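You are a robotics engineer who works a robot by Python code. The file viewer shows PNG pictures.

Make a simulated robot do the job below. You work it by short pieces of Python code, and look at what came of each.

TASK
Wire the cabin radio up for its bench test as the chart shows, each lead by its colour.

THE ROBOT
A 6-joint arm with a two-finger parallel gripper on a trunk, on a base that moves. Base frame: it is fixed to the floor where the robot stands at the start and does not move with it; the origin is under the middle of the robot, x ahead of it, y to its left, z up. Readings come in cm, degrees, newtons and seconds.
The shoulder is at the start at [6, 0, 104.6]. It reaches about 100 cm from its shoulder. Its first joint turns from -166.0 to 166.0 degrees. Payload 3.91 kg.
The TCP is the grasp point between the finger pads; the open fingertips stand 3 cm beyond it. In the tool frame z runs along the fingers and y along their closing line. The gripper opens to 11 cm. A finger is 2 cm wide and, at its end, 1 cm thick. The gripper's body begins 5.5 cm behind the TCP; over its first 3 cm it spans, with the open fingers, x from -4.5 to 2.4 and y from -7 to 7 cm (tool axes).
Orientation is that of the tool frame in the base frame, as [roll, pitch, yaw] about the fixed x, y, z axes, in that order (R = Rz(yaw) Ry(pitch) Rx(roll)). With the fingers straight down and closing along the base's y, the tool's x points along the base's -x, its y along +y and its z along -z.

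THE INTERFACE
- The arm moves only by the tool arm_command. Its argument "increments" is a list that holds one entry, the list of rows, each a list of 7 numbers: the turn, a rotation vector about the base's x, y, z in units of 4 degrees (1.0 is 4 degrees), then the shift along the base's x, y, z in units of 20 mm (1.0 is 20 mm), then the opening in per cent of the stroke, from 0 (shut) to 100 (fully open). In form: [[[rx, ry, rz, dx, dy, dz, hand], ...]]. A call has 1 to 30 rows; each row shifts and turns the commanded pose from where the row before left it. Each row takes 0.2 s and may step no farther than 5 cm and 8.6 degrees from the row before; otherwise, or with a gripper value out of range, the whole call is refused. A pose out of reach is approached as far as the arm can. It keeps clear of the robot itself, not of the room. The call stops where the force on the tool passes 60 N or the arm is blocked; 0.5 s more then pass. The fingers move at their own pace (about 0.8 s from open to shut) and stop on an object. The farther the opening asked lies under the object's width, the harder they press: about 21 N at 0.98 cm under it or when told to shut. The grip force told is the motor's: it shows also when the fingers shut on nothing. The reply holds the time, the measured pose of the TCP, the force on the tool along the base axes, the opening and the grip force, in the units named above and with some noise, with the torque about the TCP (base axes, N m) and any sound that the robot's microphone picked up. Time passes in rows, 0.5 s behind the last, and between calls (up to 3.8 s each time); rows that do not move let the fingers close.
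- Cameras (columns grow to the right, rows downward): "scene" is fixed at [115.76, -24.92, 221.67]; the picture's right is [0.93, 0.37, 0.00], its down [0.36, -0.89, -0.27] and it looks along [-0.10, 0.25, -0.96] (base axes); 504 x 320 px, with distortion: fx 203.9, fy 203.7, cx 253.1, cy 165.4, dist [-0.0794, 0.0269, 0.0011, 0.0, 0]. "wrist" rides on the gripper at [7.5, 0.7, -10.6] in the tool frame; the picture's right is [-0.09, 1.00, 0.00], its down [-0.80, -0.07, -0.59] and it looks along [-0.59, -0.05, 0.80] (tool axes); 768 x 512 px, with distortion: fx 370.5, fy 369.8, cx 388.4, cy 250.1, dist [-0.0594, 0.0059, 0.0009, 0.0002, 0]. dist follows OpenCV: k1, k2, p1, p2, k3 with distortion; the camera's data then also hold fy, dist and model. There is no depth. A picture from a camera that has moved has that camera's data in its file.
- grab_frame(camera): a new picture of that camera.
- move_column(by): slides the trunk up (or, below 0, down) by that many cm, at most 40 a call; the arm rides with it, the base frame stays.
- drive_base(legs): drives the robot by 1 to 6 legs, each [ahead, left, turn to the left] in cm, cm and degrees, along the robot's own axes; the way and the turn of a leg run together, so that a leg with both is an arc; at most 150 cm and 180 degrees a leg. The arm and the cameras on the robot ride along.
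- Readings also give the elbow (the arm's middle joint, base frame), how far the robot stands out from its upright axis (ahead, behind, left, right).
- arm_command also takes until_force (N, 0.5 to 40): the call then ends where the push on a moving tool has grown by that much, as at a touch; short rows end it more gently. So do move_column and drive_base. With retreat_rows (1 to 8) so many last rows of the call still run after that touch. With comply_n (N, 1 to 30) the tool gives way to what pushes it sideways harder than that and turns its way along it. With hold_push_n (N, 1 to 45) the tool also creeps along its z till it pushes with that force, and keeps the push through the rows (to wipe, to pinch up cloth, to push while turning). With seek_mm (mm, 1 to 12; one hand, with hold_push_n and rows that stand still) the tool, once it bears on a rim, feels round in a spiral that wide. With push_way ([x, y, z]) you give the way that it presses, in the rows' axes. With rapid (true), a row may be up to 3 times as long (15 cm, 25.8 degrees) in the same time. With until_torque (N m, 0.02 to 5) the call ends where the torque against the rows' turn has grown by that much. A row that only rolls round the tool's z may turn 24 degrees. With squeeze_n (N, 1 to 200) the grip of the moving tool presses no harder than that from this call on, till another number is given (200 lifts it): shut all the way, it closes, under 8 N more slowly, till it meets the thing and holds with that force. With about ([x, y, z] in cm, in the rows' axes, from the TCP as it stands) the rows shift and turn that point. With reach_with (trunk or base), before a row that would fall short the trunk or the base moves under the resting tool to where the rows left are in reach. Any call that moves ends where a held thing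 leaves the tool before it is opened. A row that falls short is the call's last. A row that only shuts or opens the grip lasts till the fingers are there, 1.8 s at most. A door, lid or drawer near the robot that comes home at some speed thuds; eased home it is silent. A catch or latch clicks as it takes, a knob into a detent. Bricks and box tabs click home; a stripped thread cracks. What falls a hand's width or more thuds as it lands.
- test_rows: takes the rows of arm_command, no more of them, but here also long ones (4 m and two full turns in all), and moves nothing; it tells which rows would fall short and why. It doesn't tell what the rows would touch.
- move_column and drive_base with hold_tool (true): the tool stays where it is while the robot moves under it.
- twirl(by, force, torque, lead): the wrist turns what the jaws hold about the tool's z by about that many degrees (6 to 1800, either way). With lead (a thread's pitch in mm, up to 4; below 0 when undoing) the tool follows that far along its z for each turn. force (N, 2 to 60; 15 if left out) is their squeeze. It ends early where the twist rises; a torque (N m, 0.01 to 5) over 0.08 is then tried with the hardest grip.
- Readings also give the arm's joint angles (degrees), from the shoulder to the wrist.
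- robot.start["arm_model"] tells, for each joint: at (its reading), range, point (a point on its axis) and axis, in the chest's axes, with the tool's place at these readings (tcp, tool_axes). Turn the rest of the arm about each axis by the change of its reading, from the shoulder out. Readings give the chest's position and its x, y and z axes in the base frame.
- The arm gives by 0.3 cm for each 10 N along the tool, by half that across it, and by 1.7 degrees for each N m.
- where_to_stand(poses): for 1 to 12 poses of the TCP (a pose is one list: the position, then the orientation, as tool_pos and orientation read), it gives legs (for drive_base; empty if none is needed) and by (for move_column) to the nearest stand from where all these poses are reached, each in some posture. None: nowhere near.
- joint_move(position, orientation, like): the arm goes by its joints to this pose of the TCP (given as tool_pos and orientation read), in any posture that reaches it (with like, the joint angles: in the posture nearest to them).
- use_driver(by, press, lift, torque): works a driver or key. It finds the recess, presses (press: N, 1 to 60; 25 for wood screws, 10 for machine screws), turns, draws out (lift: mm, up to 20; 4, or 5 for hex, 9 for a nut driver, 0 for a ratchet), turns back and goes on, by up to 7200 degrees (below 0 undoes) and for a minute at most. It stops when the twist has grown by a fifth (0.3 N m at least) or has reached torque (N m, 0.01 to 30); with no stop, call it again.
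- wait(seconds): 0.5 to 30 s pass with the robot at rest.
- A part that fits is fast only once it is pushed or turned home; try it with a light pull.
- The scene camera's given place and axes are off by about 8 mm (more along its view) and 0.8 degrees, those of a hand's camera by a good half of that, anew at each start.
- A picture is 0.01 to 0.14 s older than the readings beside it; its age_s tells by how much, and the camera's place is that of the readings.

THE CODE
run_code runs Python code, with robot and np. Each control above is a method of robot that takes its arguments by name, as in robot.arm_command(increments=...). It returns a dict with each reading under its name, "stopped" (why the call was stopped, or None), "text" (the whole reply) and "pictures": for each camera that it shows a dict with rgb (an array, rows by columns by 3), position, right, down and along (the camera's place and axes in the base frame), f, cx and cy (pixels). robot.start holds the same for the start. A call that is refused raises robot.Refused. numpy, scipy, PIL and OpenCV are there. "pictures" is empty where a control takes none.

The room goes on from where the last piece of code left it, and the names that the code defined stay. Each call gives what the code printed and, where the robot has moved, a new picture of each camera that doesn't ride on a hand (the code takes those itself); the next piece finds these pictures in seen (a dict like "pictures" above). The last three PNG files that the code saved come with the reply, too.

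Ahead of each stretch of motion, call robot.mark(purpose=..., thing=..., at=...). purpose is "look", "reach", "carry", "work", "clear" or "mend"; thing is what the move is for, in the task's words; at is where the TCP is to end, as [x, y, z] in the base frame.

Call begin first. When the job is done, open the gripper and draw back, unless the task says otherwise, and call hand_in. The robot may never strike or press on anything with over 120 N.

Request:
begin()

```text
The code runs in /workdir/runs/start0.
clock: 0.0
tool_pos: [15.89, 43.67, 114.37]
orientation: [-179.9, 0.1, -180.0]
contact_force: [0.6, -0.9, 0.4]
ft_torque: [0.0, -0.01, 0.04]
finger_gap: 10.99
grip_force: 0.1
joint angles: [-85.5, 19.8, 0.0, 81.1, 0.0, 79.1, 85.5]
elbow: [6.73, 9.95, 146.72]
trunk travel left (down, up): [-46.1, 7.9]
robot x, y, heading: [-0.15, 0.31, -0.0]
stands out: [28.0, 28.0, 50.8, 28.0]
chest position: [0.07, 0.13, 104.64]
chest axes: [[1.0, 0.0, 0.0003], [0.0, 1.0, -0.0013], [-0.0003, 0.0013, 1.0]]
at 0 s; pictures: scene
```

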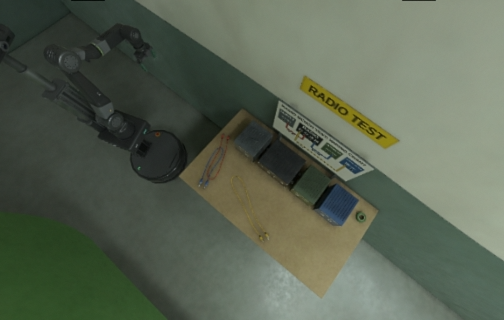

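```python
from PIL import Image
import cv2, json
print({k:(v if k not in('pictures',) else None) for k,v in robot.start.items()})
s=robot.grab_frame(camera='scene')
print(s.keys())
p=s['pictures']['scene']
print({k:v for k,v in p.items() if k!='rgb'})
im=Image.fromarray(p['rgb']); im.crop((160,60,420,310)).resize((1300,1250),Image.BICUBIC).save('s.png')
w=robot.grab_frame(camera='wrist')['pictures']['wrist']
print({k:v for k,v in w.items() if k!='rgb'})
Image.fromarray(w['rgb']).save('w.png')
```

```text
{'stopped': None, 'text': 'clock: 0.0\ntool_pos: [15.89, 43.67, 114.37]\norientation: [-179.9, 0.1, -180.0]\ncontact_force: [0.6, -0.9, 0.4]\nft_torque: [0.0, -0.01, 0.04]\nfinger_gap: 10.99\ngrip_force: 0.1\njoint angles: [-85.5, 19.8, 0.0, 81.1, 0.0, 79.1, 85.5]\nelbow: [6.73, 9.95, 146.72]\ntrunk travel left (down, up): [-46.1, 7.9]\nrobot x, y, heading: [-0.15, 0.31, -0.0]\nstands out: [28.0, 28.0, 50.8, 28.0]\nchest position: [0.07, 0.13, 104.64]\nchest axes: [[1.0, 0.0, 0.0003], [0.0, 1.0, -0.0013], [-0.0003, 0.0013, 1.0]]', 'clock': 0.0, 'tool_pos': [15.89, 43.67, 114.37], 'orientation': [-179.9, 0.1, -180.0], 'contact_force': [0.6, -0.9, 0.4], 'ft_torque': [0.0, -0.01, 0.04], 'finger_gap': 10.99, 'grip_force': 0.1, 'joint angles': [-85.5, 19.8, 0.0, 81.1, 0.0, 79.1, 85.5], 'elbow': [6.73, 9.95, 146.72], 'trunk travel left (down, up)': [-46.1, 7.9], 'robot x, y, heading': [-0.15, 0.31, -0.0], 'stands out': [28.0, 28.0, 50.8, 28.0], 'chest position': [0.07, 0.13, 104.64], 'chest axes': [[1.0, 0.0, 0.0003], [0.0, 1.0, -0.0013], [-0.0003, 0.0013, 1.0]], 'pictures': None, 'arm_model': {'at': [-85.53, 19.82, 0.0, 81.07, 0.0, 79.09, 85.52], 'range': [[-164.0, 164.0], [-84.0, 118.0], [0.0, 0.0], [2.0, 152.0], [-164.0, 164.0], [-115.0, 115.0], [-172.0, 172.0]], 'point':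 [[6.03, -0.11, -17.99], [6.03, -0.13, 0.01], [6.38, 4.21, 12.15], [6.82, 9.65, 42.17], [7.62, 20.0, 35.1], [15.98, 43.47, 30.5], [15.98, 43.48, 23.5]], 'axis': [[-0.0003, 0.0013, -1.0], [-0.997, 0.0779, 0.0004], [0.0, 0.0, 0.0], [-0.997, 0.0779, 0.0004], [0.0764, 0.9793, -0.1877], [-0.997, 0.0779, 0.0004], [-0.0003, 0.0016, -1.0]], 'slides': [False, False, False, False, False, False, False], 'tcp': [15.98, 43.5, 10.0], 'tool_axes': [[-1.0, -0.0003, 0.0003], [-0.0003, 1.0, 0.0016], [-0.0003, 0.0016, -1.0]]}}
dict_keys(['stopped', 'text', 'taken', 'pictures'])
{'position': array([115.76, -24.92, 221.67]), 'right': array([0.9284, 0.3717, 0.    ]), 'down': array([ 0.3579, -0.894 , -0.2694]), 'along': array([-0.1001,  0.2501, -0.963 ]), 'f': 203.9, 'cx': 253.1, 'cy': 165.4, 'fy': 203.7, 'dist': array([-0.0794,  0.0269,  0.0011,  0.    ,  0.    ]), 'model': 'radial', 'age_s': 0.107}
{'position': array([  8.43,  44.4 , 125.01]), 'right': array([ 8.790e-02,  9.961e-01, -7.000e-04]), 'down': array([ 0.7998, -0.0702,  0.5962]), 'along': array([ 0.5938, -0.053 , -0.8029]), 'f': 370.5, 'cx': 388.4, 'cy': 250.1, 'fy': 369.8, 'dist': array([-0.0594,  0.0059,  0.0009,  0.0002,  0.    ]), 'model': 'radial', 'age_s': 0.1}
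at 0 s; pictures: s.png, w.png
```

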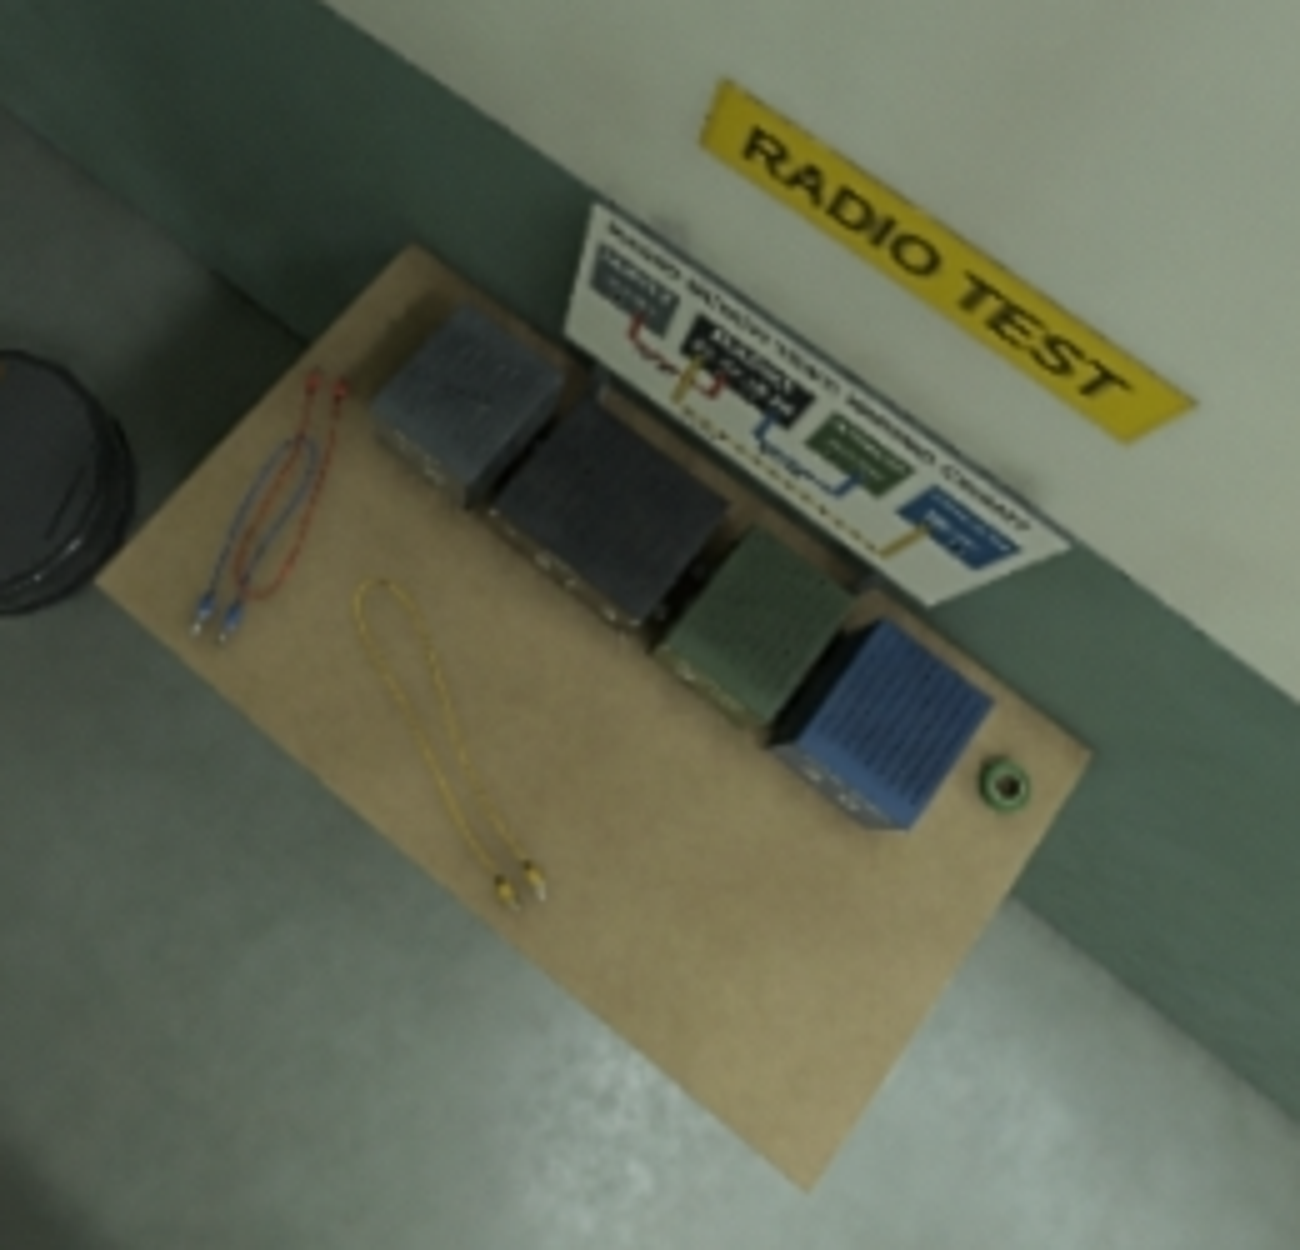

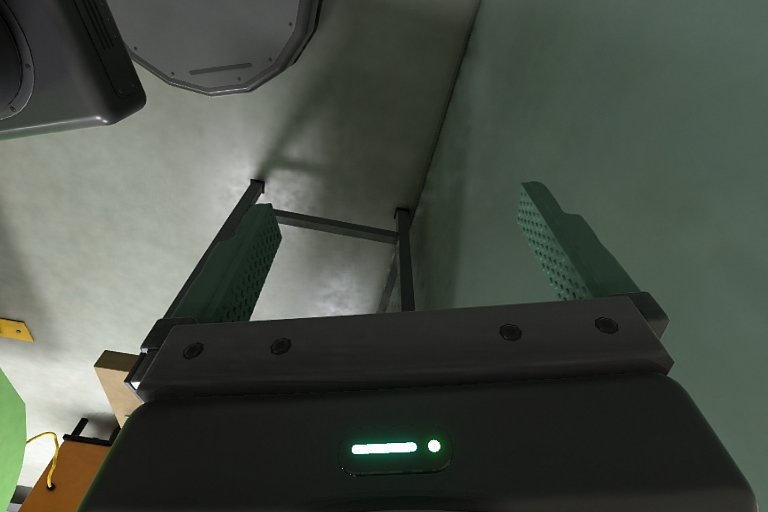

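```python
from scipy.spatial.transform import Rotation as Rot
def K(p): return np.array([[p['f'],0,p['cx']],[0,p['fy'],p['cy']],[0,0,1.]])
def ray(p,u,v):
    x=cv2.undistortPointsIter(np.array([[[u,v]]],float),K(p),np.array(p['dist'],float),None,None,(3,50,1e-9))[0,0]
    d=x[0]*np.array(p['right'])+x[1]*np.array(p['down'])+np.array(p['along'])
    return np.array(p['position'],float),d/np.linalg.norm(d)
def onz(p,u,v,z):
    o,d=ray(p,u,v); return o+d*(z-o[2])/d[2]
def proj(p,X):
    X=np.atleast_2d(np.array(X,float))-p['position']
    c=np.stack([X@p['right'],X@p['down'],X@p['along']],1)
    uv,_=cv2.projectPoints(c,np.zeros(3),np.zeros(3),K(p),np.array(p['dist'],float))
    return uv[:,0]
def tri(*obs):
    A=np.zeros((3,3));b=np.zeros(3);rs=[]
    for p,u,v in obs:
        o,d=ray(p,u,v);M=np.eye(3)-np.outer(d,d);A+=M;b+=M@o;rs.append((o,M))
    X=np.linalg.solve(A,b)
    return X,[float(np.linalg.norm(M@(X-o))) for o,M in rs]
np.set_printoptions(precision=2,suppress=True)
S0=p;W0=w
c=lambda x,y:((x+.5)/5-.5+160,(y+.5)/5-.5+60)
for z in (70,75,80,85,90):
    print(z,[onz(S0,*c(*q),z)[:2] for q in [(415,243),(97,580),(808,1192),(1093,752)]])
print('legs',onz(W0,257,186,0),onz(W0,402,214,0))
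print(tri((S0,*c(97,580)),(W0,95,366)))
print('wall',onz(W0,480,0,0),onz(W0,420,200,0))
# average frames
fr=[robot.grab_frame(camera='scene')['pictures']['scene']['rgb'].astype(float) for i in range(12)]
av=np.mean(fr,0); S0avg=av
Image.fromarray(np.clip(av*1.4,0,255).astype('uint8')).resize((1512,960),Image.LANCZOS).save('s.png')
```

```text
70 [array([73.09, 57.81]), array([ 50.07, -14.28]), array([177.05, -54.58]), array([199.86,  17.14])]
75 [array([74.5 , 55.08]), array([ 52.24, -14.63]), array([175.03, -53.6 ]), array([197.09,  15.75])]
80 [array([75.9 , 52.36]), array([ 54.4 , -14.98]), array([173.01, -52.63]), array([194.31,  14.37])]
85 [array([77.31, 49.63]), array([ 56.57, -15.33]), array([170.99, -51.65]), array([191.54,  12.98])]
90 [array([78.72, 46.9 ]), array([ 58.74, -15.68]), array([168.97, -50.67]), array([188.77,  11.59])]
legs [ 66.61 -10.38   0.  ] [83.75 43.01  0.  ]
(array([ 58.02, -14.52,  86.16]), [1.2587405527073336, 1.2587405527073363])
wall [14.26 70.06  0.  ] [78.12 50.29  0.  ]
at 0 s; pictures: s.png
```

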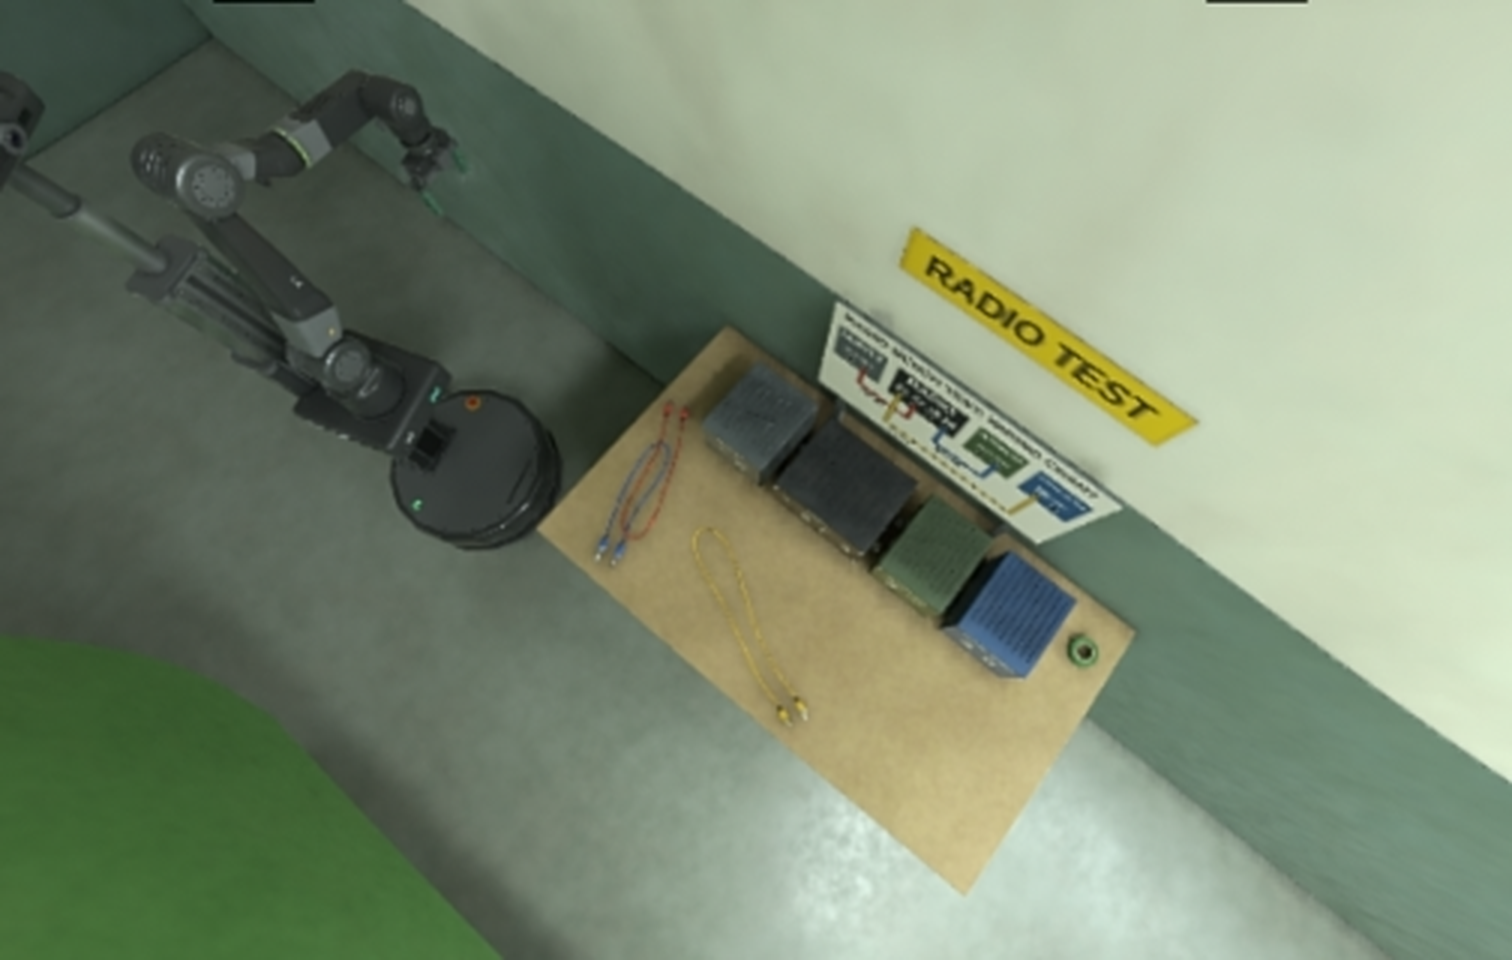

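```python
ZT=86.
cs=[onz(S0,*c(*q),ZT) for q in [(415,243),(97,580),(808,1192),(1093,752)]]
print(cs)
d1=(cs[2]-cs[1]+cs[3]-cs[0]); d2=(cs[0]-cs[1]+cs[3]-cs[2])
print(np.degrees(np.arctan2(d1[1],d1[0])),np.degrees(np.arctan2(d2[1],d2[0])),np.linalg.norm(d1)/2,np.linalg.norm(d2)/2)
TH=np.radians(-17.6)
U=np.array([np.cos(TH),np.sin(TH),0]);V=np.array([-np.sin(TH),np.cos(TH),0]);Zv=np.array([0,0,1.])
O=np.array([cs[1][0],cs[1][1],0])
def B2W(b): b=np.array(b,float); return O+b[...,0:1]*U+b[...,1:2]*V+b[...,2:3]*Zv
def W2B(x): x=np.array(x,float)-O; return np.stack([x@U,x@V,x[...,2]],-1)
def rect(p,u0,u1,v0,v1,z,sc,img=None):
    uu,vv=np.meshgrid(np.arange(u0,u1,1/sc),np.arange(v1,v0,-1/sc))
    X=B2W(np.stack([uu,vv,np.full_like(uu,z)],-1)).reshape(-1,3)
    uv=proj(p,X).reshape(uu.shape+(2,)).astype('float32')
    return cv2.remap((p['rgb'] if img is None else img).astype('float32'),uv[...,0],uv[...,1],cv2.INTER_CUBIC)
def save(a,n,g=1.): Image.fromarray(np.clip(a*g,0,255).astype('uint8')).save(n)
save(rect(S0,-5,125,-5,75,ZT,10,S0avg),'r.png',1.5)
for q in [(0,212),(60,222),(93,240),(130,280),(166,319)]:
    print(q,[W2B(onz(S0,*q,z)) for z in (0,50,100,150)])
for q in [(0,370),(24,405),(26,440),(18,480),(30,335),(50,488),(70,440)]:
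    print(q,[W2B(onz(W0,*q,z)) for z in (0,50,100)])
print(W2B([0,0,0]),W2B(S0['position']))
save(cv2.resize(W0['rgb'][290:512,0:200],None,fx=4,fy=4,interpolation=cv2.INTER_CUBIC)[::-1,::-1],'w.png')
```

```text
[array([77.59, 49.08, 86.  ]), array([ 57. , -15.4,  86. ]), array([170.59, -51.45,  86.  ]), array([190.99,  12.7 ,  86.  ])]
-17.69910451959706 72.32672399282885 119.12861628771266 67.50553947723145
(0, 212) [array([-165.34, -164.96,    0.  ]), array([-114.76, -125.79,   50.  ]), array([-64.18, -86.62, 100.  ]), array([-13.61, -47.45, 150.  ])]
(60, 222) [array([-104.01, -128.56,    0.  ]), array([-67.26, -97.6 ,  50.  ]), array([-30.52, -66.64, 100.  ]), array([  6.22, -35.68, 150.  ])]
(93, 240) [array([ -60.22, -115.99,    0.  ]), array([-33.36, -87.86,  50.  ]), array([ -6.49, -59.74, 100.  ]), array([ 20.38, -31.62, 150.  ])]
(130, 280) [array([  -0.32, -115.68,    0.  ]), array([ 13.03, -87.63,  50.  ]), array([ 26.39, -59.57, 100.  ]), array([ 39.74, -31.52, 150.  ])]
(166, 319) [array([  52.41, -116.32,    0.  ]), array([ 53.87, -88.12,  50.  ]), array([ 55.33, -59.92, 100.  ]), array([ 56.79, -31.73, 150.  ])]
(0, 370) [array([ 166.81, -149.39,    0.  ]), array([ 74.34, -72.72,  50.  ]), array([-18.13,   3.96, 100.  ])]
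(24, 405) [array([ 207.16, -149.79,   -0.  ]), array([ 98.55, -72.95,  50.  ]), array([-10.06,   3.88, 100.  ])]
(26, 440) [array([ 264.16, -169.88,    0.  ]), array([132.75, -85.01,  50.  ]), array([  1.35,  -0.14, 100.  ])]
(18, 480) [array([ 356.75, -212.38,    0.  ]), array([ 188.31, -110.51,   50.  ]), array([ 19.87,  -8.64, 100.  ])]
(30, 335) [array([ 125.  , -115.91,    0.  ]), array([ 49.25, -52.62,  50.  ]), array([-26.49,  10.66, 100.  ])]
(50, 488) [array([ 365.52, -186.21,    0.  ]), array([193.57, -94.81,  50.  ]), array([ 21.63,  -3.4 , 100.  ])]
(70, 440) [array([ 251.7 , -132.38,   -0.  ]), array([125.28, -62.51,  50.  ]), array([ -1.15,   7.36, 100.  ])]
[-58.99  -2.56   0.  ] [ 58.88   8.69 221.67]
at 0 s; pictures: r.png, w.png
```

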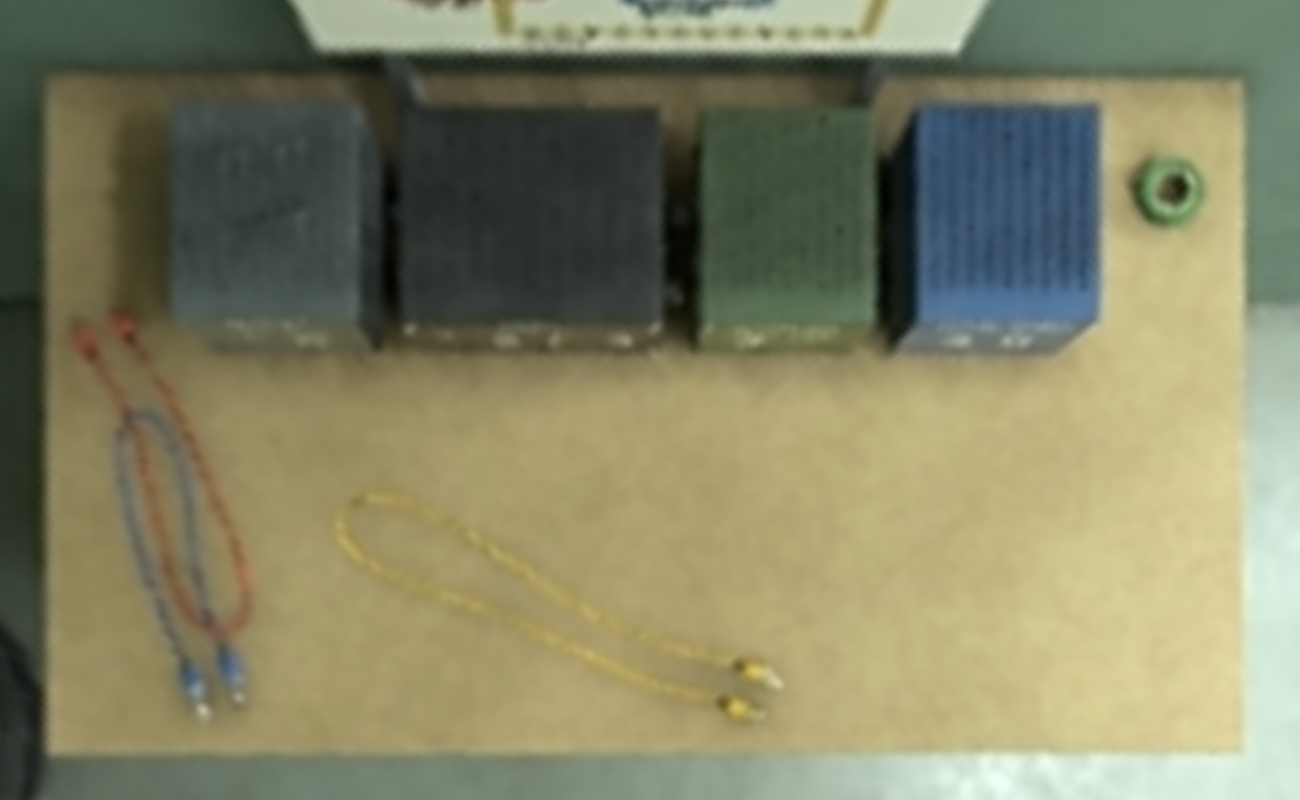

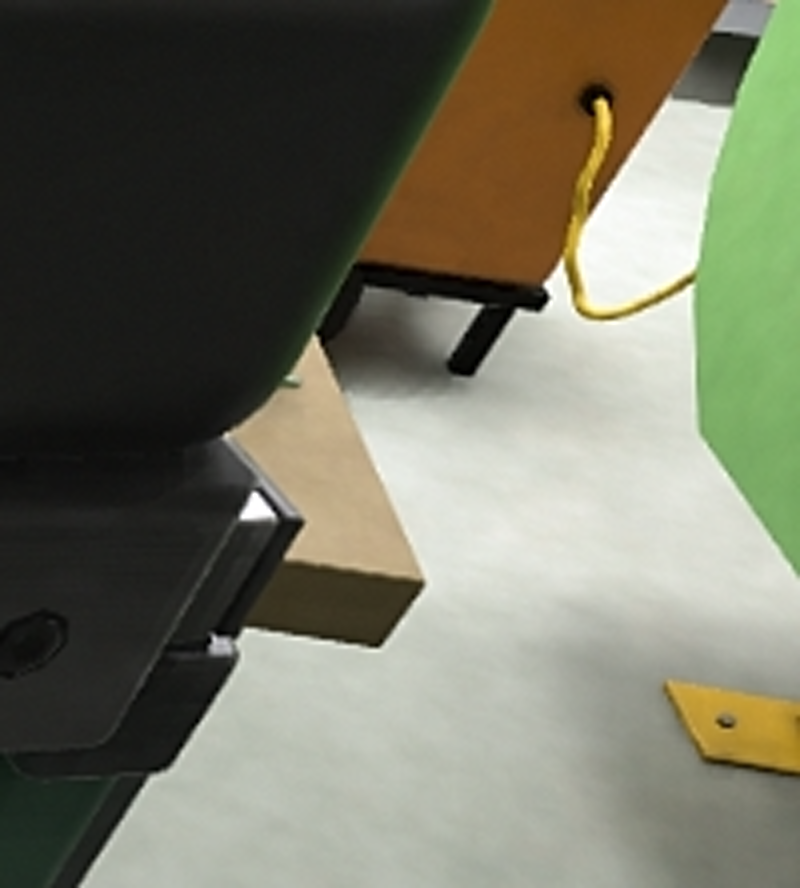

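```python
def show(r):
    print(r['text'])
def wrist(n=1):
    ps=[robot.grab_frame(camera='wrist')['pictures']['wrist'] for i in range(n)]
    p=dict(ps[-1]); p['rgb']=np.mean([q['rgb'].astype('float32') for q in ps],0)
    for k in ('position','right','down','along'): p[k]=np.mean([q[k] for q in ps],0)
    return p
def scene(n=6):
    ps=[robot.grab_frame(camera='scene')['pictures']['scene'] for i in range(n)]
    p=dict(ps[-1]); p['rgb']=np.mean([q['rgb'].astype('float32') for q in ps],0); return p
robot.mark(purpose='reach',thing='leads on the bench',at=list(B2W([-1,11,114.4])))
r=robot.drive_base(legs=[[36.9,-36.6,-17.6]]); show(r)
print(W2B(r['robot x, y, heading'][:2]+[0]))
W1=wrist(4); R1=r; save(W1['rgb'],'w.png')
```

```text
clock: 3.2
tool_pos: [59.23, -5.55, 114.36]
orientation: [-179.9, -0.1, 162.4]
contact_force: [-0.8, -0.3, -0.2]
ft_torque: [-0.01, -0.05, -0.03]
finger_gap: 10.99
grip_force: 0.0
joint angles: [-85.6, 19.9, 0.0, 81.0, 0.0, 79.2, 85.6]
elbow: [40.36, -35.24, 146.63]
trunk travel left (down, up): [-46.1, 7.9]
robot x, y, heading: [30.83, -42.48, -17.7]
stands out: [28.0, 28.0, 50.9, 28.0]
chest position: [30.86, -42.34, 104.62]
chest axes: [[0.953, -0.3029, 0.0006], [0.3029, 0.953, -0.0016], [-0.0001, 0.0017, 1.0]]
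[-16.76 -33.73   0.  ]
at 3 s; pictures: scene, w.png
```

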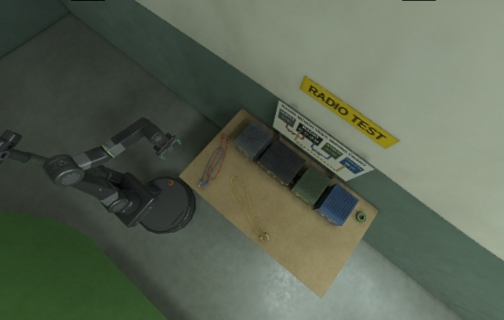

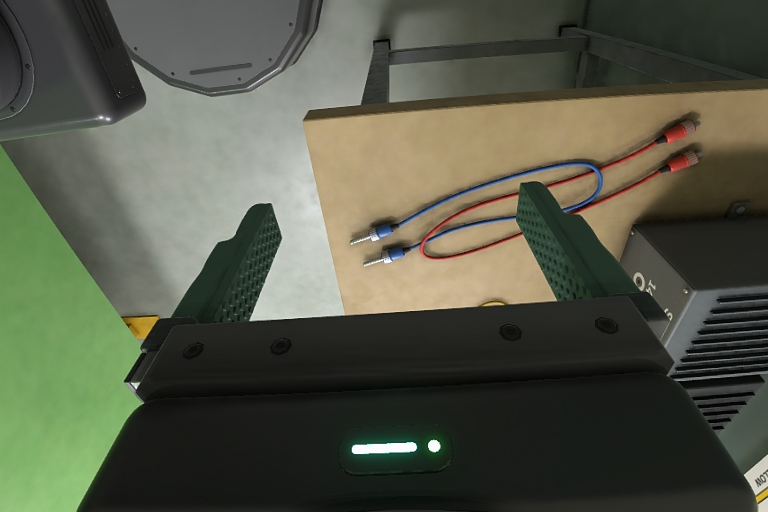

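```python
def crop(p,x0,y0,x1,y1,s,n,g=1.,flip=False):
    a=cv2.resize(p['rgb'][y0:y1,x0:x1].astype('float32'),None,fx=s,fy=s,interpolation=cv2.INTER_CUBIC)
    if flip:a=a[::-1,::-1]
    save(a,n,g)
W1=wrist(10)
crop(W1,340,190,500,280,8,'a.png',1.2)
crop(W1,540,100,720,230,7,'b.png',1.2)
for q in [(304,120),(345,313),(767,88)]:
    print(W2B(onz(W1,*q,86)))
print(tri((W0,94,366),(W1,304,120)),W2B(tri((W0,94,366),(W1,304,120))[0]))
```

```text
[ 2.7   0.86 86.  ]
[31.56  0.59 86.  ]
[ 2.81 49.27 86.  ]
(array([ 60.21, -15.69,  84.71]), [0.1864578425000845, 0.18645784250007813]) [ 3.15  0.69 84.71]
at 3 s; pictures: a.png, b.png
```

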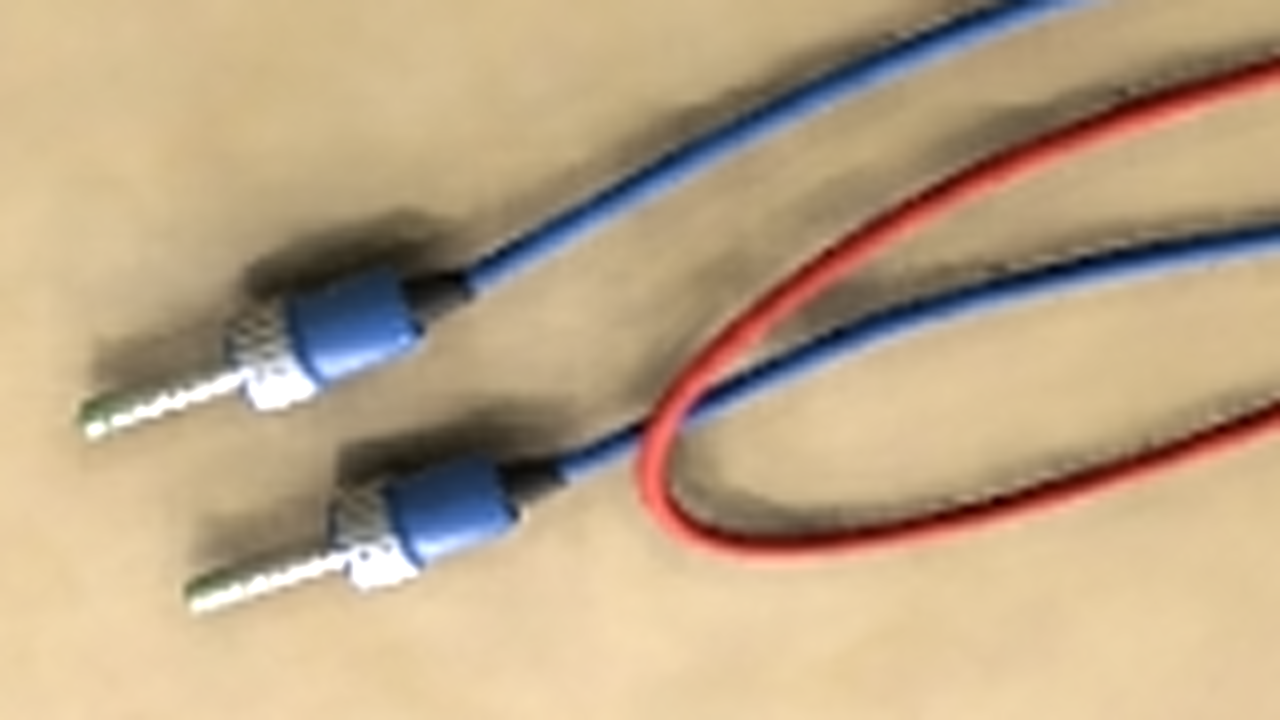

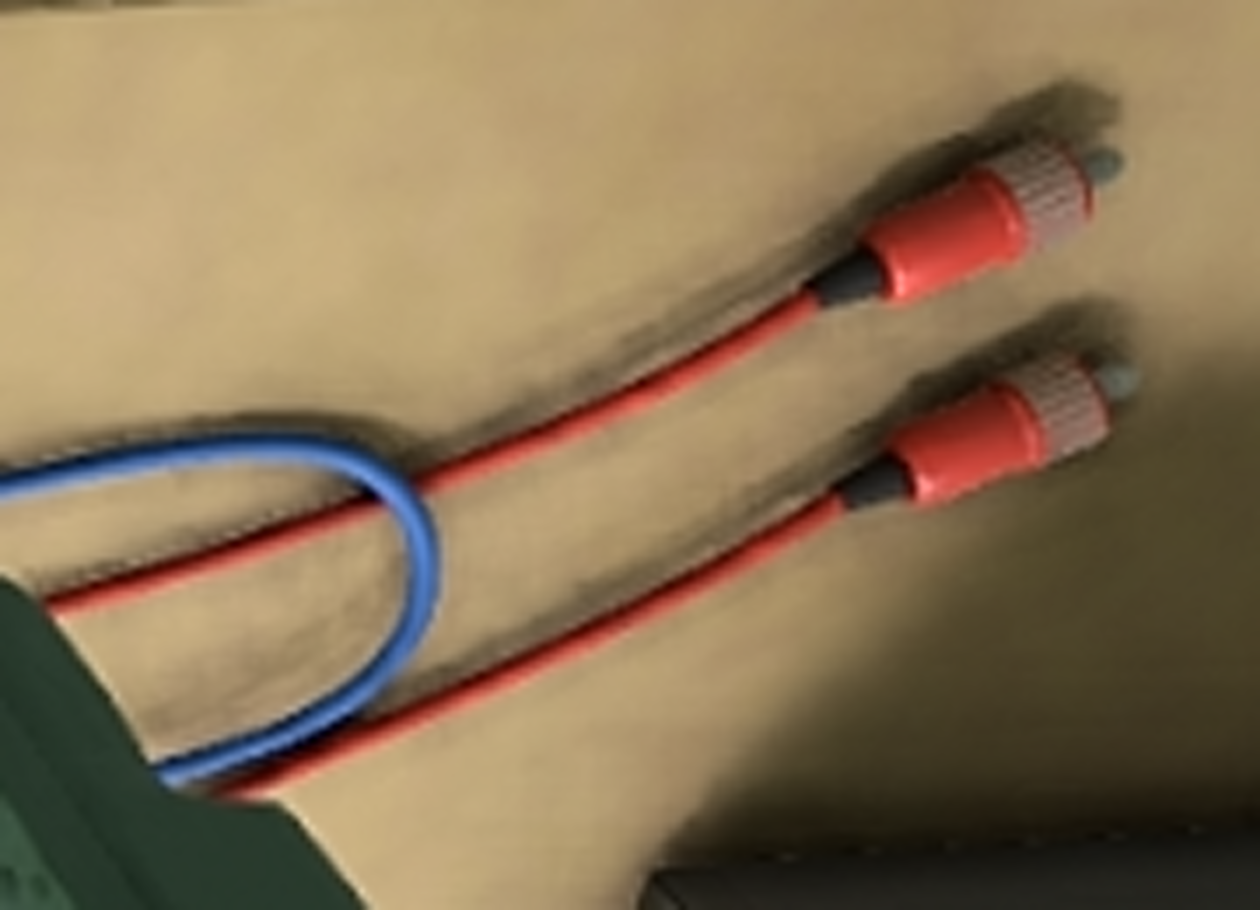

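```python
AM=robot.start['arm_model']
JI=[0,1,3,4,5,6]
AX=np.array(AM['axis'],float);PT=np.array(AM['point'],float);Q0=np.array(AM['at'],float);RG=np.array(AM['range'],float)
def fk(q,chest,pts=False):
    # chest=(pos,Rchest)
    R=np.eye(3);t=np.zeros(3);P=[];A=[]
    for i in JI:
        a=AX[i]/np.linalg.norm(AX[i]);P.append(R@PT[i]+t);A.append(R@a)
        Ri=Rot.from_rotvec(a*np.radians(q[i]-Q0[i])).as_matrix()
        t=R@(PT[i]-Ri@PT[i])+t;R=R@Ri
    p=R@np.array(AM['tcp'])+t;Rt=R@np.array(AM['tool_axes']).T
    cp,Rc=chest
    if pts: return Rc@p+cp,Rc@Rt,np.array(P)@Rc.T+cp,np.array(A)@Rc.T
    return Rc@p+cp,Rc@Rt
def ik(p,R,chest,q0,it=60):
    q=np.array(q0,float)
    for k in range(it):
        pc,Rc,P,A=fk(q,chest,True)
        e=np.r_[p-pc,20*Rot.from_matrix(R@Rc.T).as_rotvec()]
        if np.linalg.norm(e)<1e-2:break
        J=np.array([np.r_[np.cross(A[j],pc-P[j]),20*A[j]] for j in range(6)]).T
        dq=np.degrees(np.linalg.solve(J.T@J+0.5*np.eye(6),J.T@e))
        dq*=min(1,15/np.abs(dq).max());q[JI]+=dq
    return q,np.linalg.norm(e)
def chest_of(r): return np.array(r['chest position'],float),np.array(r['chest axes'],float).T
def pose_of(r): return np.array(r['tool_pos'],float),Rot.from_euler('xyz',r['orientation'],degrees=True).as_matrix()
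RB=np.stack([U,V,Zv],1)
def toolR(az,el,roll=0):
    # plug axis heading az (bench frame, deg), fingers el below the horizontal, camera behind; roll about the plug axis
    a,e=np.radians(az),np.radians(el)
    f=np.array([np.cos(a),np.sin(a),0])
    z=f*np.cos(e)-Zv*np.sin(e);x=-f*np.sin(e)-Zv*np.cos(e);y=np.cross(z,x)
    return RB@Rot.from_rotvec(f*np.radians(roll)).as_matrix()@np.stack([x,y,z],1)
print(fk(R1['joint angles'],chest_of(R1))[0],R1['tool_pos'])
poses={'R1':((6,41,87),122),'R2':((10,42,87),118),'B1':((17,8,87),-72),'B2':((21,9,87),-72),'Y1':((71,5,87),-15),'Y2':((72,9,87),-25),'grey':((29,36,92),90),'rad':((48,36,92),90),'rad4':((59,36,92),90),'green':((72,36,92),90),'blue':((93,36,92),90)}
for ur,zc in [(42,104.6),(42,85),(36,85),(42,75)]:
    ch=(B2W([ur,-29,zc]),RB)
    print('---',ur,zc)
    for k,(b,az) in poses.items():
        best=[]
        for j7 in (-120,0,120):
            q,e=ik(B2W(b),toolR(az,60),ch,[-90,30,0,90,0,50,j7])
            q=(q+180)%360-180
            if e<.1: best.append(tuple(np.round(q)))
        print(k,[np.array(x) for x in set(best)])
```

```text
[ 59.22  -5.67 114.54] [59.23, -5.55, 114.36]
--- 42 104.6
R1 [array([-126.,   72.,    0.,   39.,   -3.,   38.,    6.])]
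R2 [array([-123.,   71.,    0.,   43.,   -5.,   36.,    8.])]
B1 [array([-132.,   57.,    0.,   71.,   12.,   80., -161.])]
B2 [array([-129.,   56.,    0.,   74.,   10.,   78., -164.])]
Y1 [array([-75.,  45.,   0., 117., -61.,  35., 146.])]
Y2 [array([-77.,  48.,   0., 105., -45.,  43., 140.])]
grey [array([-115.,   53.,    0.,   77.,  -30.,   25.,   49.])]
rad [array([-97.,  50.,   0.,  81., -10.,  20.,  15.])]
rad4 [array([-85.,  51.,   0.,  76.,   6.,  24.,  -9.])]
green [array([-72.,  54.,   0.,  66.,  17.,  32., -30.])]
blue [array([-56.,  67.,   0.,  37.,  21.,  52., -44.])]
--- 42 85
R1 [array([-126.,   61.,    0.,   30.,   -2.,   59.,    5.])]
R2 [array([-123.,   59.,    0.,   34.,   -3.,   57.,    6.])]
B1 [array([-132.,   42.,    0.,   64.,   12.,  102., -156.])]
B2 [array([-129.,   40.,    0.,   67.,   10.,  101., -160.])]
Y1 [array([-78.,  21.,   0., 106., -35.,  61., 113.])]
Y2 [array([-78.,  27.,   0.,  96., -32.,  68., 118.])]
grey [array([-115.,   40.,    0.,   64.,  -16.,   50.,   33.])]
rad [array([-97.,  35.,   0.,  69.,  -5.,  46.,   9.])]
rad4 [array([-85.,  37.,   0.,  66.,   3.,  48.,  -6.])]
green [array([-73.,  41.,   0.,  56.,  11.,  54., -21.])]
blue [array([-56.,  59.,   0.,  24.,  17.,  73., -36.])]
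--- 36 85
R1 [array([-122.,   56.,    0.,   39.,    0.,   55.,   -0.])]
R2 [array([-119.,   55.,    0.,   42.,   -1.,   53.,    1.])]
B1 [array([-128.,   38.,    0.,   71.,   10.,  100., -161.])]
B2 [array([-124.,   36.,    0.,   74.,    8.,   99., -165.])]
Y1 [array([-70.,  23.,   0., 102., -36.,  58., 106.])]
Y2 [array([-71.,  30.,   0.,  92., -33.,  66., 112.])]
grey [array([-110.,   37.,    0.,   67.,  -13.,   48.,   26.])]
rad [array([-91.,  36.,   0.,  68.,  -0.,  47.,   1.])]
rad4 [array([-79.,  38.,   0.,  62.,   7.,  50., -14.])]
green [array([-67.,  45.,   0.,  50.,  13.,  58., -27.])]
blue [array([-52.,  69.,   0.,   3.,  18.,  84., -36.])]
--- 42 75
R1 [array([-126.,   61.,    0.,   14.,   -2.,   75.,    4.])]
R2 [array([-123.,   58.,    0.,   20.,   -3.,   72.,    6.])]
B1 [array([-132.,   37.,    0.,   55.,   13.,  115., -153.])]
B2 [array([-129.,   35.,    0.,   58.,   11.,  115., -157.])]
Y1 [array([-79.,  13.,   0.,  96., -31.,  75., 103.])]
Y2 [array([-78.,  21.,   0.,  86., -29.,  82., 110.])]
grey [array([-115.,   37.,    0.,   52.,  -14.,   64.,   28.])]
rad [array([-97.,  32.,   0.,  58.,  -4.,  60.,   8.])]
rad4 [array([-85.,  33.,   0.,  55.,   3.,  62.,  -5.])]
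green [array([-73.,  39.,   0.,  45.,   9.,  68., -19.])]
blue [array([-56.,  61.,   0.,   2.,  16.,  91., -30.])]
at 3 s; pictures: none, as the robot has not moved
```

```python
robot.mark(purpose='reach',thing='leads on the bench',at=list(B2W([59,15.5,114.4])))
r=robot.drive_base(legs=[[60,5.5,0]]); show(r)
print(W2B(r['robot x, y, heading'][:2]+[0]))
W2=wrist(8); R2=r; save(W2['rgb'],'w.png')
```

```text
clock: 6.7
tool_pos: [119.07, -18.73, 114.5]
orientation: [-179.9, 0.0, 162.5]
contact_force: [-0.6, -0.7, -0.3]
ft_torque: [0.02, -0.01, 0.0]
finger_gap: 10.99
grip_force: 0.0
joint angles: [-85.6, 19.8, 0.0, 81.0, 0.0, 79.2, 85.5]
elbow: [99.98, -48.49, 146.94]
trunk travel left (down, up): [-46.1, 7.9]
robot x, y, heading: [90.53, -55.91, -17.7]
stands out: [28.0, 28.0, 50.8, 28.0]
chest position: [90.6, -55.66, 104.64]
chest axes: [[0.9535, -0.3013, 0.0006], [0.3013, 0.9535, -0.0012], [-0.0002, 0.0013, 1.0]]
[ 44.21 -28.48   0.  ]
at 7 s; pictures: scene, w.png
```

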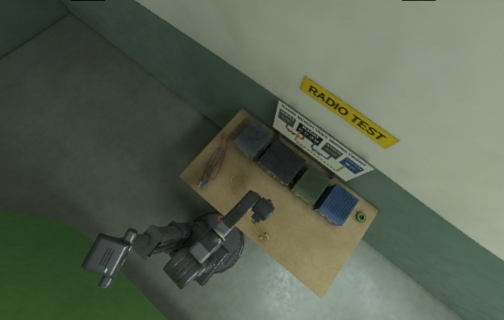

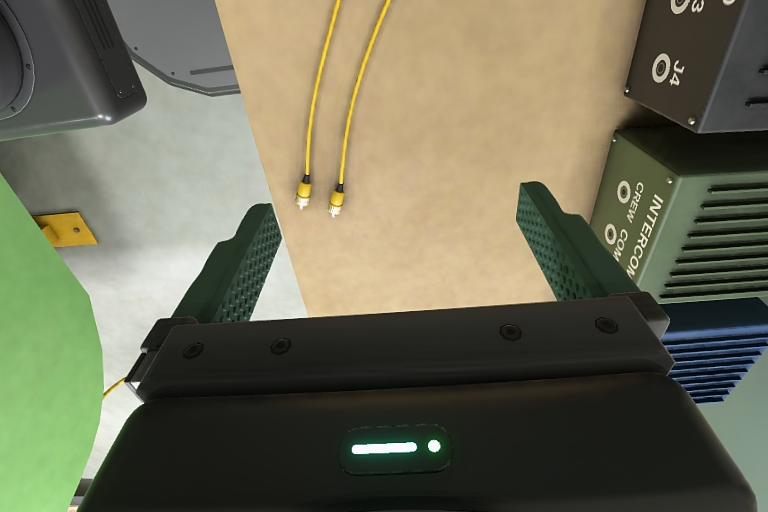

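```python
crop(W2,280,160,360,230,12,'a.png',1.0)
crop(W2,580,0,740,290,4,'b.png',1.3)
def onv(p,u,v,vv):
    o,d=ray(p,u,v); ob=W2B(o); db=RB.T@d; return ob+db*(vv-ob[1])/db[1]
def onzb(p,u,v,z): return W2B(onz(p,u,v,z))
for q in [(595,203),(1070,547),(930,605),(565,330)]: print(onv(S0,*c(*q),65))
for q in [(216,0),(308,316),(626,96),(613,135)]: print(onzb(W2,*q,84.7))
for q in [(661,67),(624,191),(611,233),(697,133),(681,176)]: print(onv(W2,*q,41))
print(W2B(W2['position']))
```

```text
[ 30.01  65.   128.43]
[ 88.81  65.   127.73]
[88.18 65.   97.14]
[29.47 65.   98.22]
[52.15  0.1  84.7 ]
[94.1  -0.17 84.7 ]
[64.19 40.38 84.7 ]
[68.44 40.04 84.7 ]
[60.68 41.   88.15]
[73.8  41.   88.12]
[79.54 41.   88.14]
[64.52 41.   95.33]
[68.46 41.   95.38]
[ 52.63  16.17 124.95]
at 7 s; pictures: a.png, b.png
```

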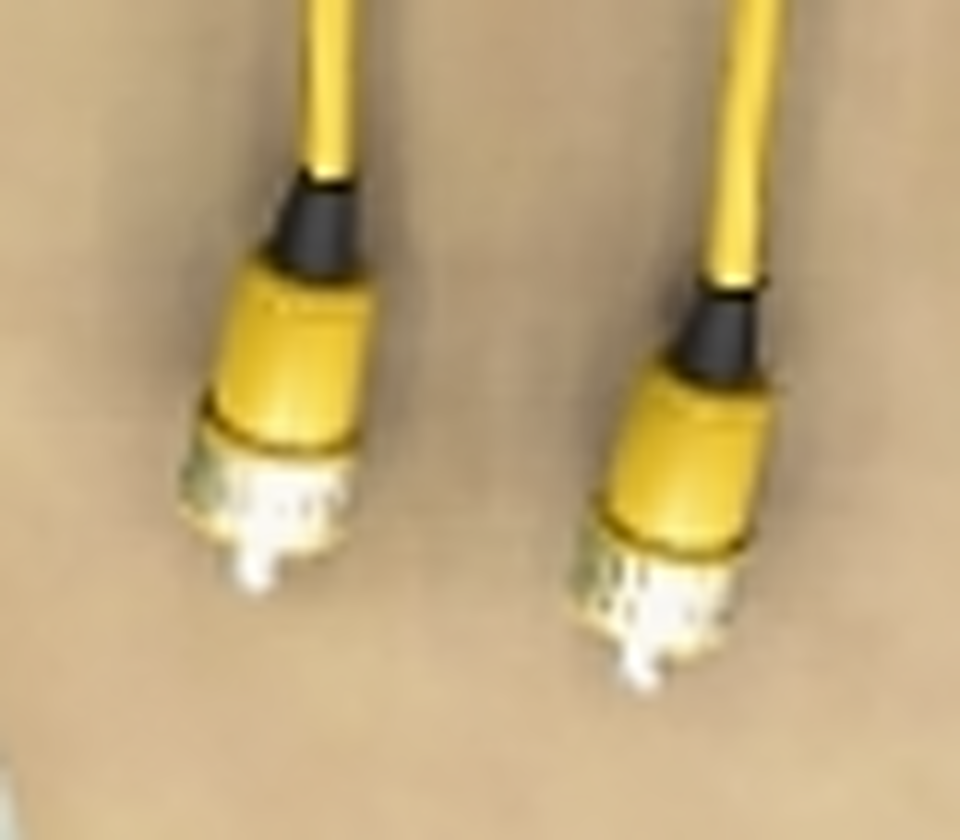

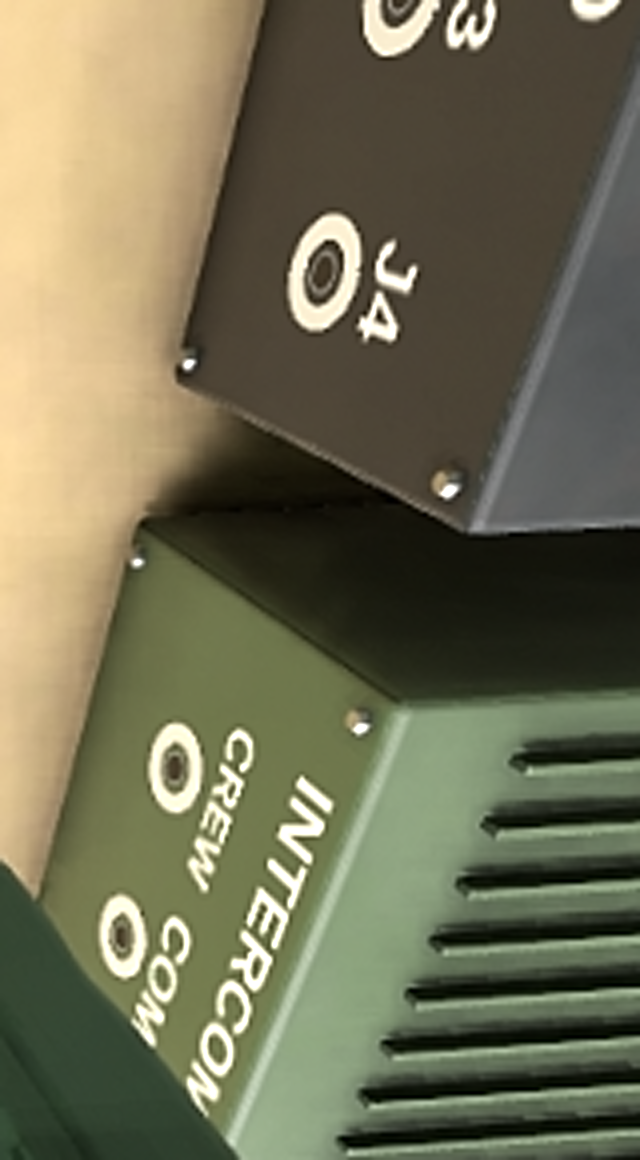

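```python
from scipy.interpolate import PchipInterpolator, CubicSpline
R00=np.array([[0,0,1.],[0,1,0],[-1,0,0]])
def par_of(r):
    p,R=pose_of(r); a=Rot.from_matrix(RB.T@R@R00.T).as_euler('ZXY',degrees=True)
    return np.r_[W2B(p),a[0],a[2],a[1]]   # u,v,z,az,el,roll
LAST=r; GRIP=100.
def plan(wps,vmax=4.0,wmax=7.5,start=None,ease=True,nmin=2):
    # wps: list of [u,v,z,az,el,roll,grip]
    s0=np.r_[par_of(LAST),GRIP] if start is None else np.array(start,float)
    P=np.array([s0]+[np.array(w,float) for w in wps])
    def cost(A):
        d=np.diff(A,axis=0)
        Rs=Rot.from_matrix(np.array([toolR(*a[3:6]) for a in A]))
        ang=np.degrees((Rs[1:]*Rs[:-1].inv()).magnitude())
        return np.linalg.norm(d[:,:3],axis=1)/vmax,ang/wmax
    d=np.diff(P,axis=0)
    seg=np.maximum(np.maximum(np.linalg.norm(d[:,:3],axis=1)/vmax,np.linalg.norm(d[:,3:6],axis=1)/wmax),1e-3)
    t=np.r_[0,np.cumsum(seg)]
    f=PchipInterpolator(t,P) if len(P)>2 else (lambda x:P[0]+np.outer(x/t[-1],P[1]-P[0]))
    tt=np.linspace(0,t[-1],300);A=f(tt);a,b=cost(A);s=np.r_[0,np.cumsum(np.maximum(np.maximum(a,b),1e-6))]
    n=max(nmin,int(np.ceil(s[-1]+(2 if ease else 0))))
    w=np.ones(n)
    if ease and n>=5: w[0]=w[-1]=.35;w[1]=w[-2]=.75
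    elif ease and n>=3: w[0]=w[-1]=.55
    ss=np.r_[0,np.cumsum(w)]/w.sum()*s[-1]
    return f(np.interp(ss,s,tt))
def rows_of(A):
    rows=[]
    for a,b in zip(A[:-1],A[1:]):
        rv=np.degrees(Rot.from_matrix(toolR(*b[3:6])@toolR(*a[3:6]).T).as_rotvec())/4
        dp=RB@(b[:3]-a[:3])/2
        rows.append([float(x) for x in np.r_[rv,dp,np.clip(b[6],0,100)]])
    return rows
def joints_along(A,q=None,ch=None):
    q=np.array(LAST['joint angles'] if q is None else q,float); ch=ch or chest_of(LAST); out=[]
    for a in A:
        q,e=ik(B2W(a[:3]),toolR(*a[3:6]),ch,q); out.append(np.r_[q[JI],e])
    return np.array(out)
def brief(r):
    F=RB.T@np.array(r['contact_force']);T=RB.T@np.array(r['ft_torque'])
    print('t',r['clock'],'par',par_of(r),'F',F,'T',T,'gap',r['finger_gap'],'gf',r['grip_force'],'q',r['joint angles'],'stop',r['stopped'])
    known=('clock','tool_pos','orientation','contact_force','ft_torque','finger_gap','grip_force','joint angles','elbow','trunk travel','robot x','stands out','chest ')
    for l in r['text'].split('\n'):
        if not l.startswith(known): print('   >',l)
def run(rows,**kw):
    global LAST,GRIP
    for i in range(0,len(rows),30):
        r=robot.arm_command(increments=[rows[i:i+30]],**kw); LAST=r; GRIP=rows[i:i+30][-1][6]; brief(r)
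        if r['stopped']: break
    return r
def go(wps,vmax=4.0,wmax=7.5,ease=True,nmin=2,**kw): return run(rows_of(plan(wps,vmax,wmax,ease=ease,nmin=nmin)),**kw)
def mark(pu,th,b): robot.mark(purpose=pu,thing=th,at=[float(x) for x in B2W(np.array(b[:3],float))])
print(par_of(LAST))
look=[56,9,114.5,90,35,0,100]
ch=chest_of(LAST); ch2=(ch[0]-[0,0,14],ch[1])
A=plan([look]); print(len(A)); print(joints_along(A,ch=ch2))
```

```text
[ 60.17  15.59 114.5    0.1   90.    -0.1 ]
18
[[-85.49  17.71  61.46   0.01 100.93  85.46   0.  ]
 [-86.18  17.36  62.12  -1.28 100.51  83.84   0.01]
 [-87.65  16.45  63.77  -3.98  99.24  80.46   0.  ]
 [-89.58  15.    66.31  -7.46  97.01  76.11   0.  ]
 [-91.45  13.3   69.2  -10.76  94.21  71.98   0.  ]
 [-93.22  11.36  72.36 -13.83  90.89  68.07   0.  ]
 [-94.88   9.21  75.75 -16.66  87.11  64.37   0.  ]
 [-96.36   6.89  79.28 -19.2   82.92  60.81   0.  ]
 [-97.63   4.43  82.9  -21.43  78.36  57.32   0.  ]
 [-98.64   1.86  86.54 -23.29  73.45  53.81   0.  ]
 [-99.31  -0.78  90.14 -24.67  68.2   50.14   0.  ]
 [-99.58  -3.43  93.6  -25.43  62.65  46.13   0.  ]
 [-99.38  -6.04  96.85 -25.31  56.83  41.52   0.  ]
 [-98.63  -8.54  99.78 -23.94  50.83  35.9    0.  ]
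 [-97.3  -10.84 102.23 -20.69  44.86  28.68   0.  ]
 [-95.29 -12.85 103.98 -14.59  39.36  18.92   0.01]
 [-93.2  -14.09 104.64  -7.31  36.05   9.1    0.01]
 [-91.97 -14.57 104.71  -2.9   34.92   3.56   0.  ]]
at 7 s; pictures: none, as the robot has not moved
```

```python
mark('look','chart',look)
r=robot.move_column(by=-14,hold_tool=True); LAST=r; brief(r)
go([look])
W3=wrist(10); R3=LAST
save(W3['rgb'][::-1,::-1],'w.png')
crop(W3,200,130,620,340,3.5,'a.png',flip=True)
```

```text
t 9.4 par [ 60.11  15.37 114.58   0.1   90.    -0.1 ] F [-0.32  0.    0.2 ] T [0.01 0.03 0.01] gap 10.99 gf 0.2 q [-85.6, 17.3, 0.0, 61.7, 0.0, 101.1, 85.6] stop None
t 13.2 par [ 55.98   9.11 114.53  90.05  34.9    0.17] F [ 0.72 -0.3  -0.1 ] T [ 0.04 -0.02 -0.01] gap 10.99 gf 0.1 q [-91.7, -14.5, 0.0, 104.5, -2.3, 34.9, 3.0] stop None
   > joints allow a turn about the tool's z of: [170.0, -170.0]
at 13 s; pictures: scene, w.png, a.png
```

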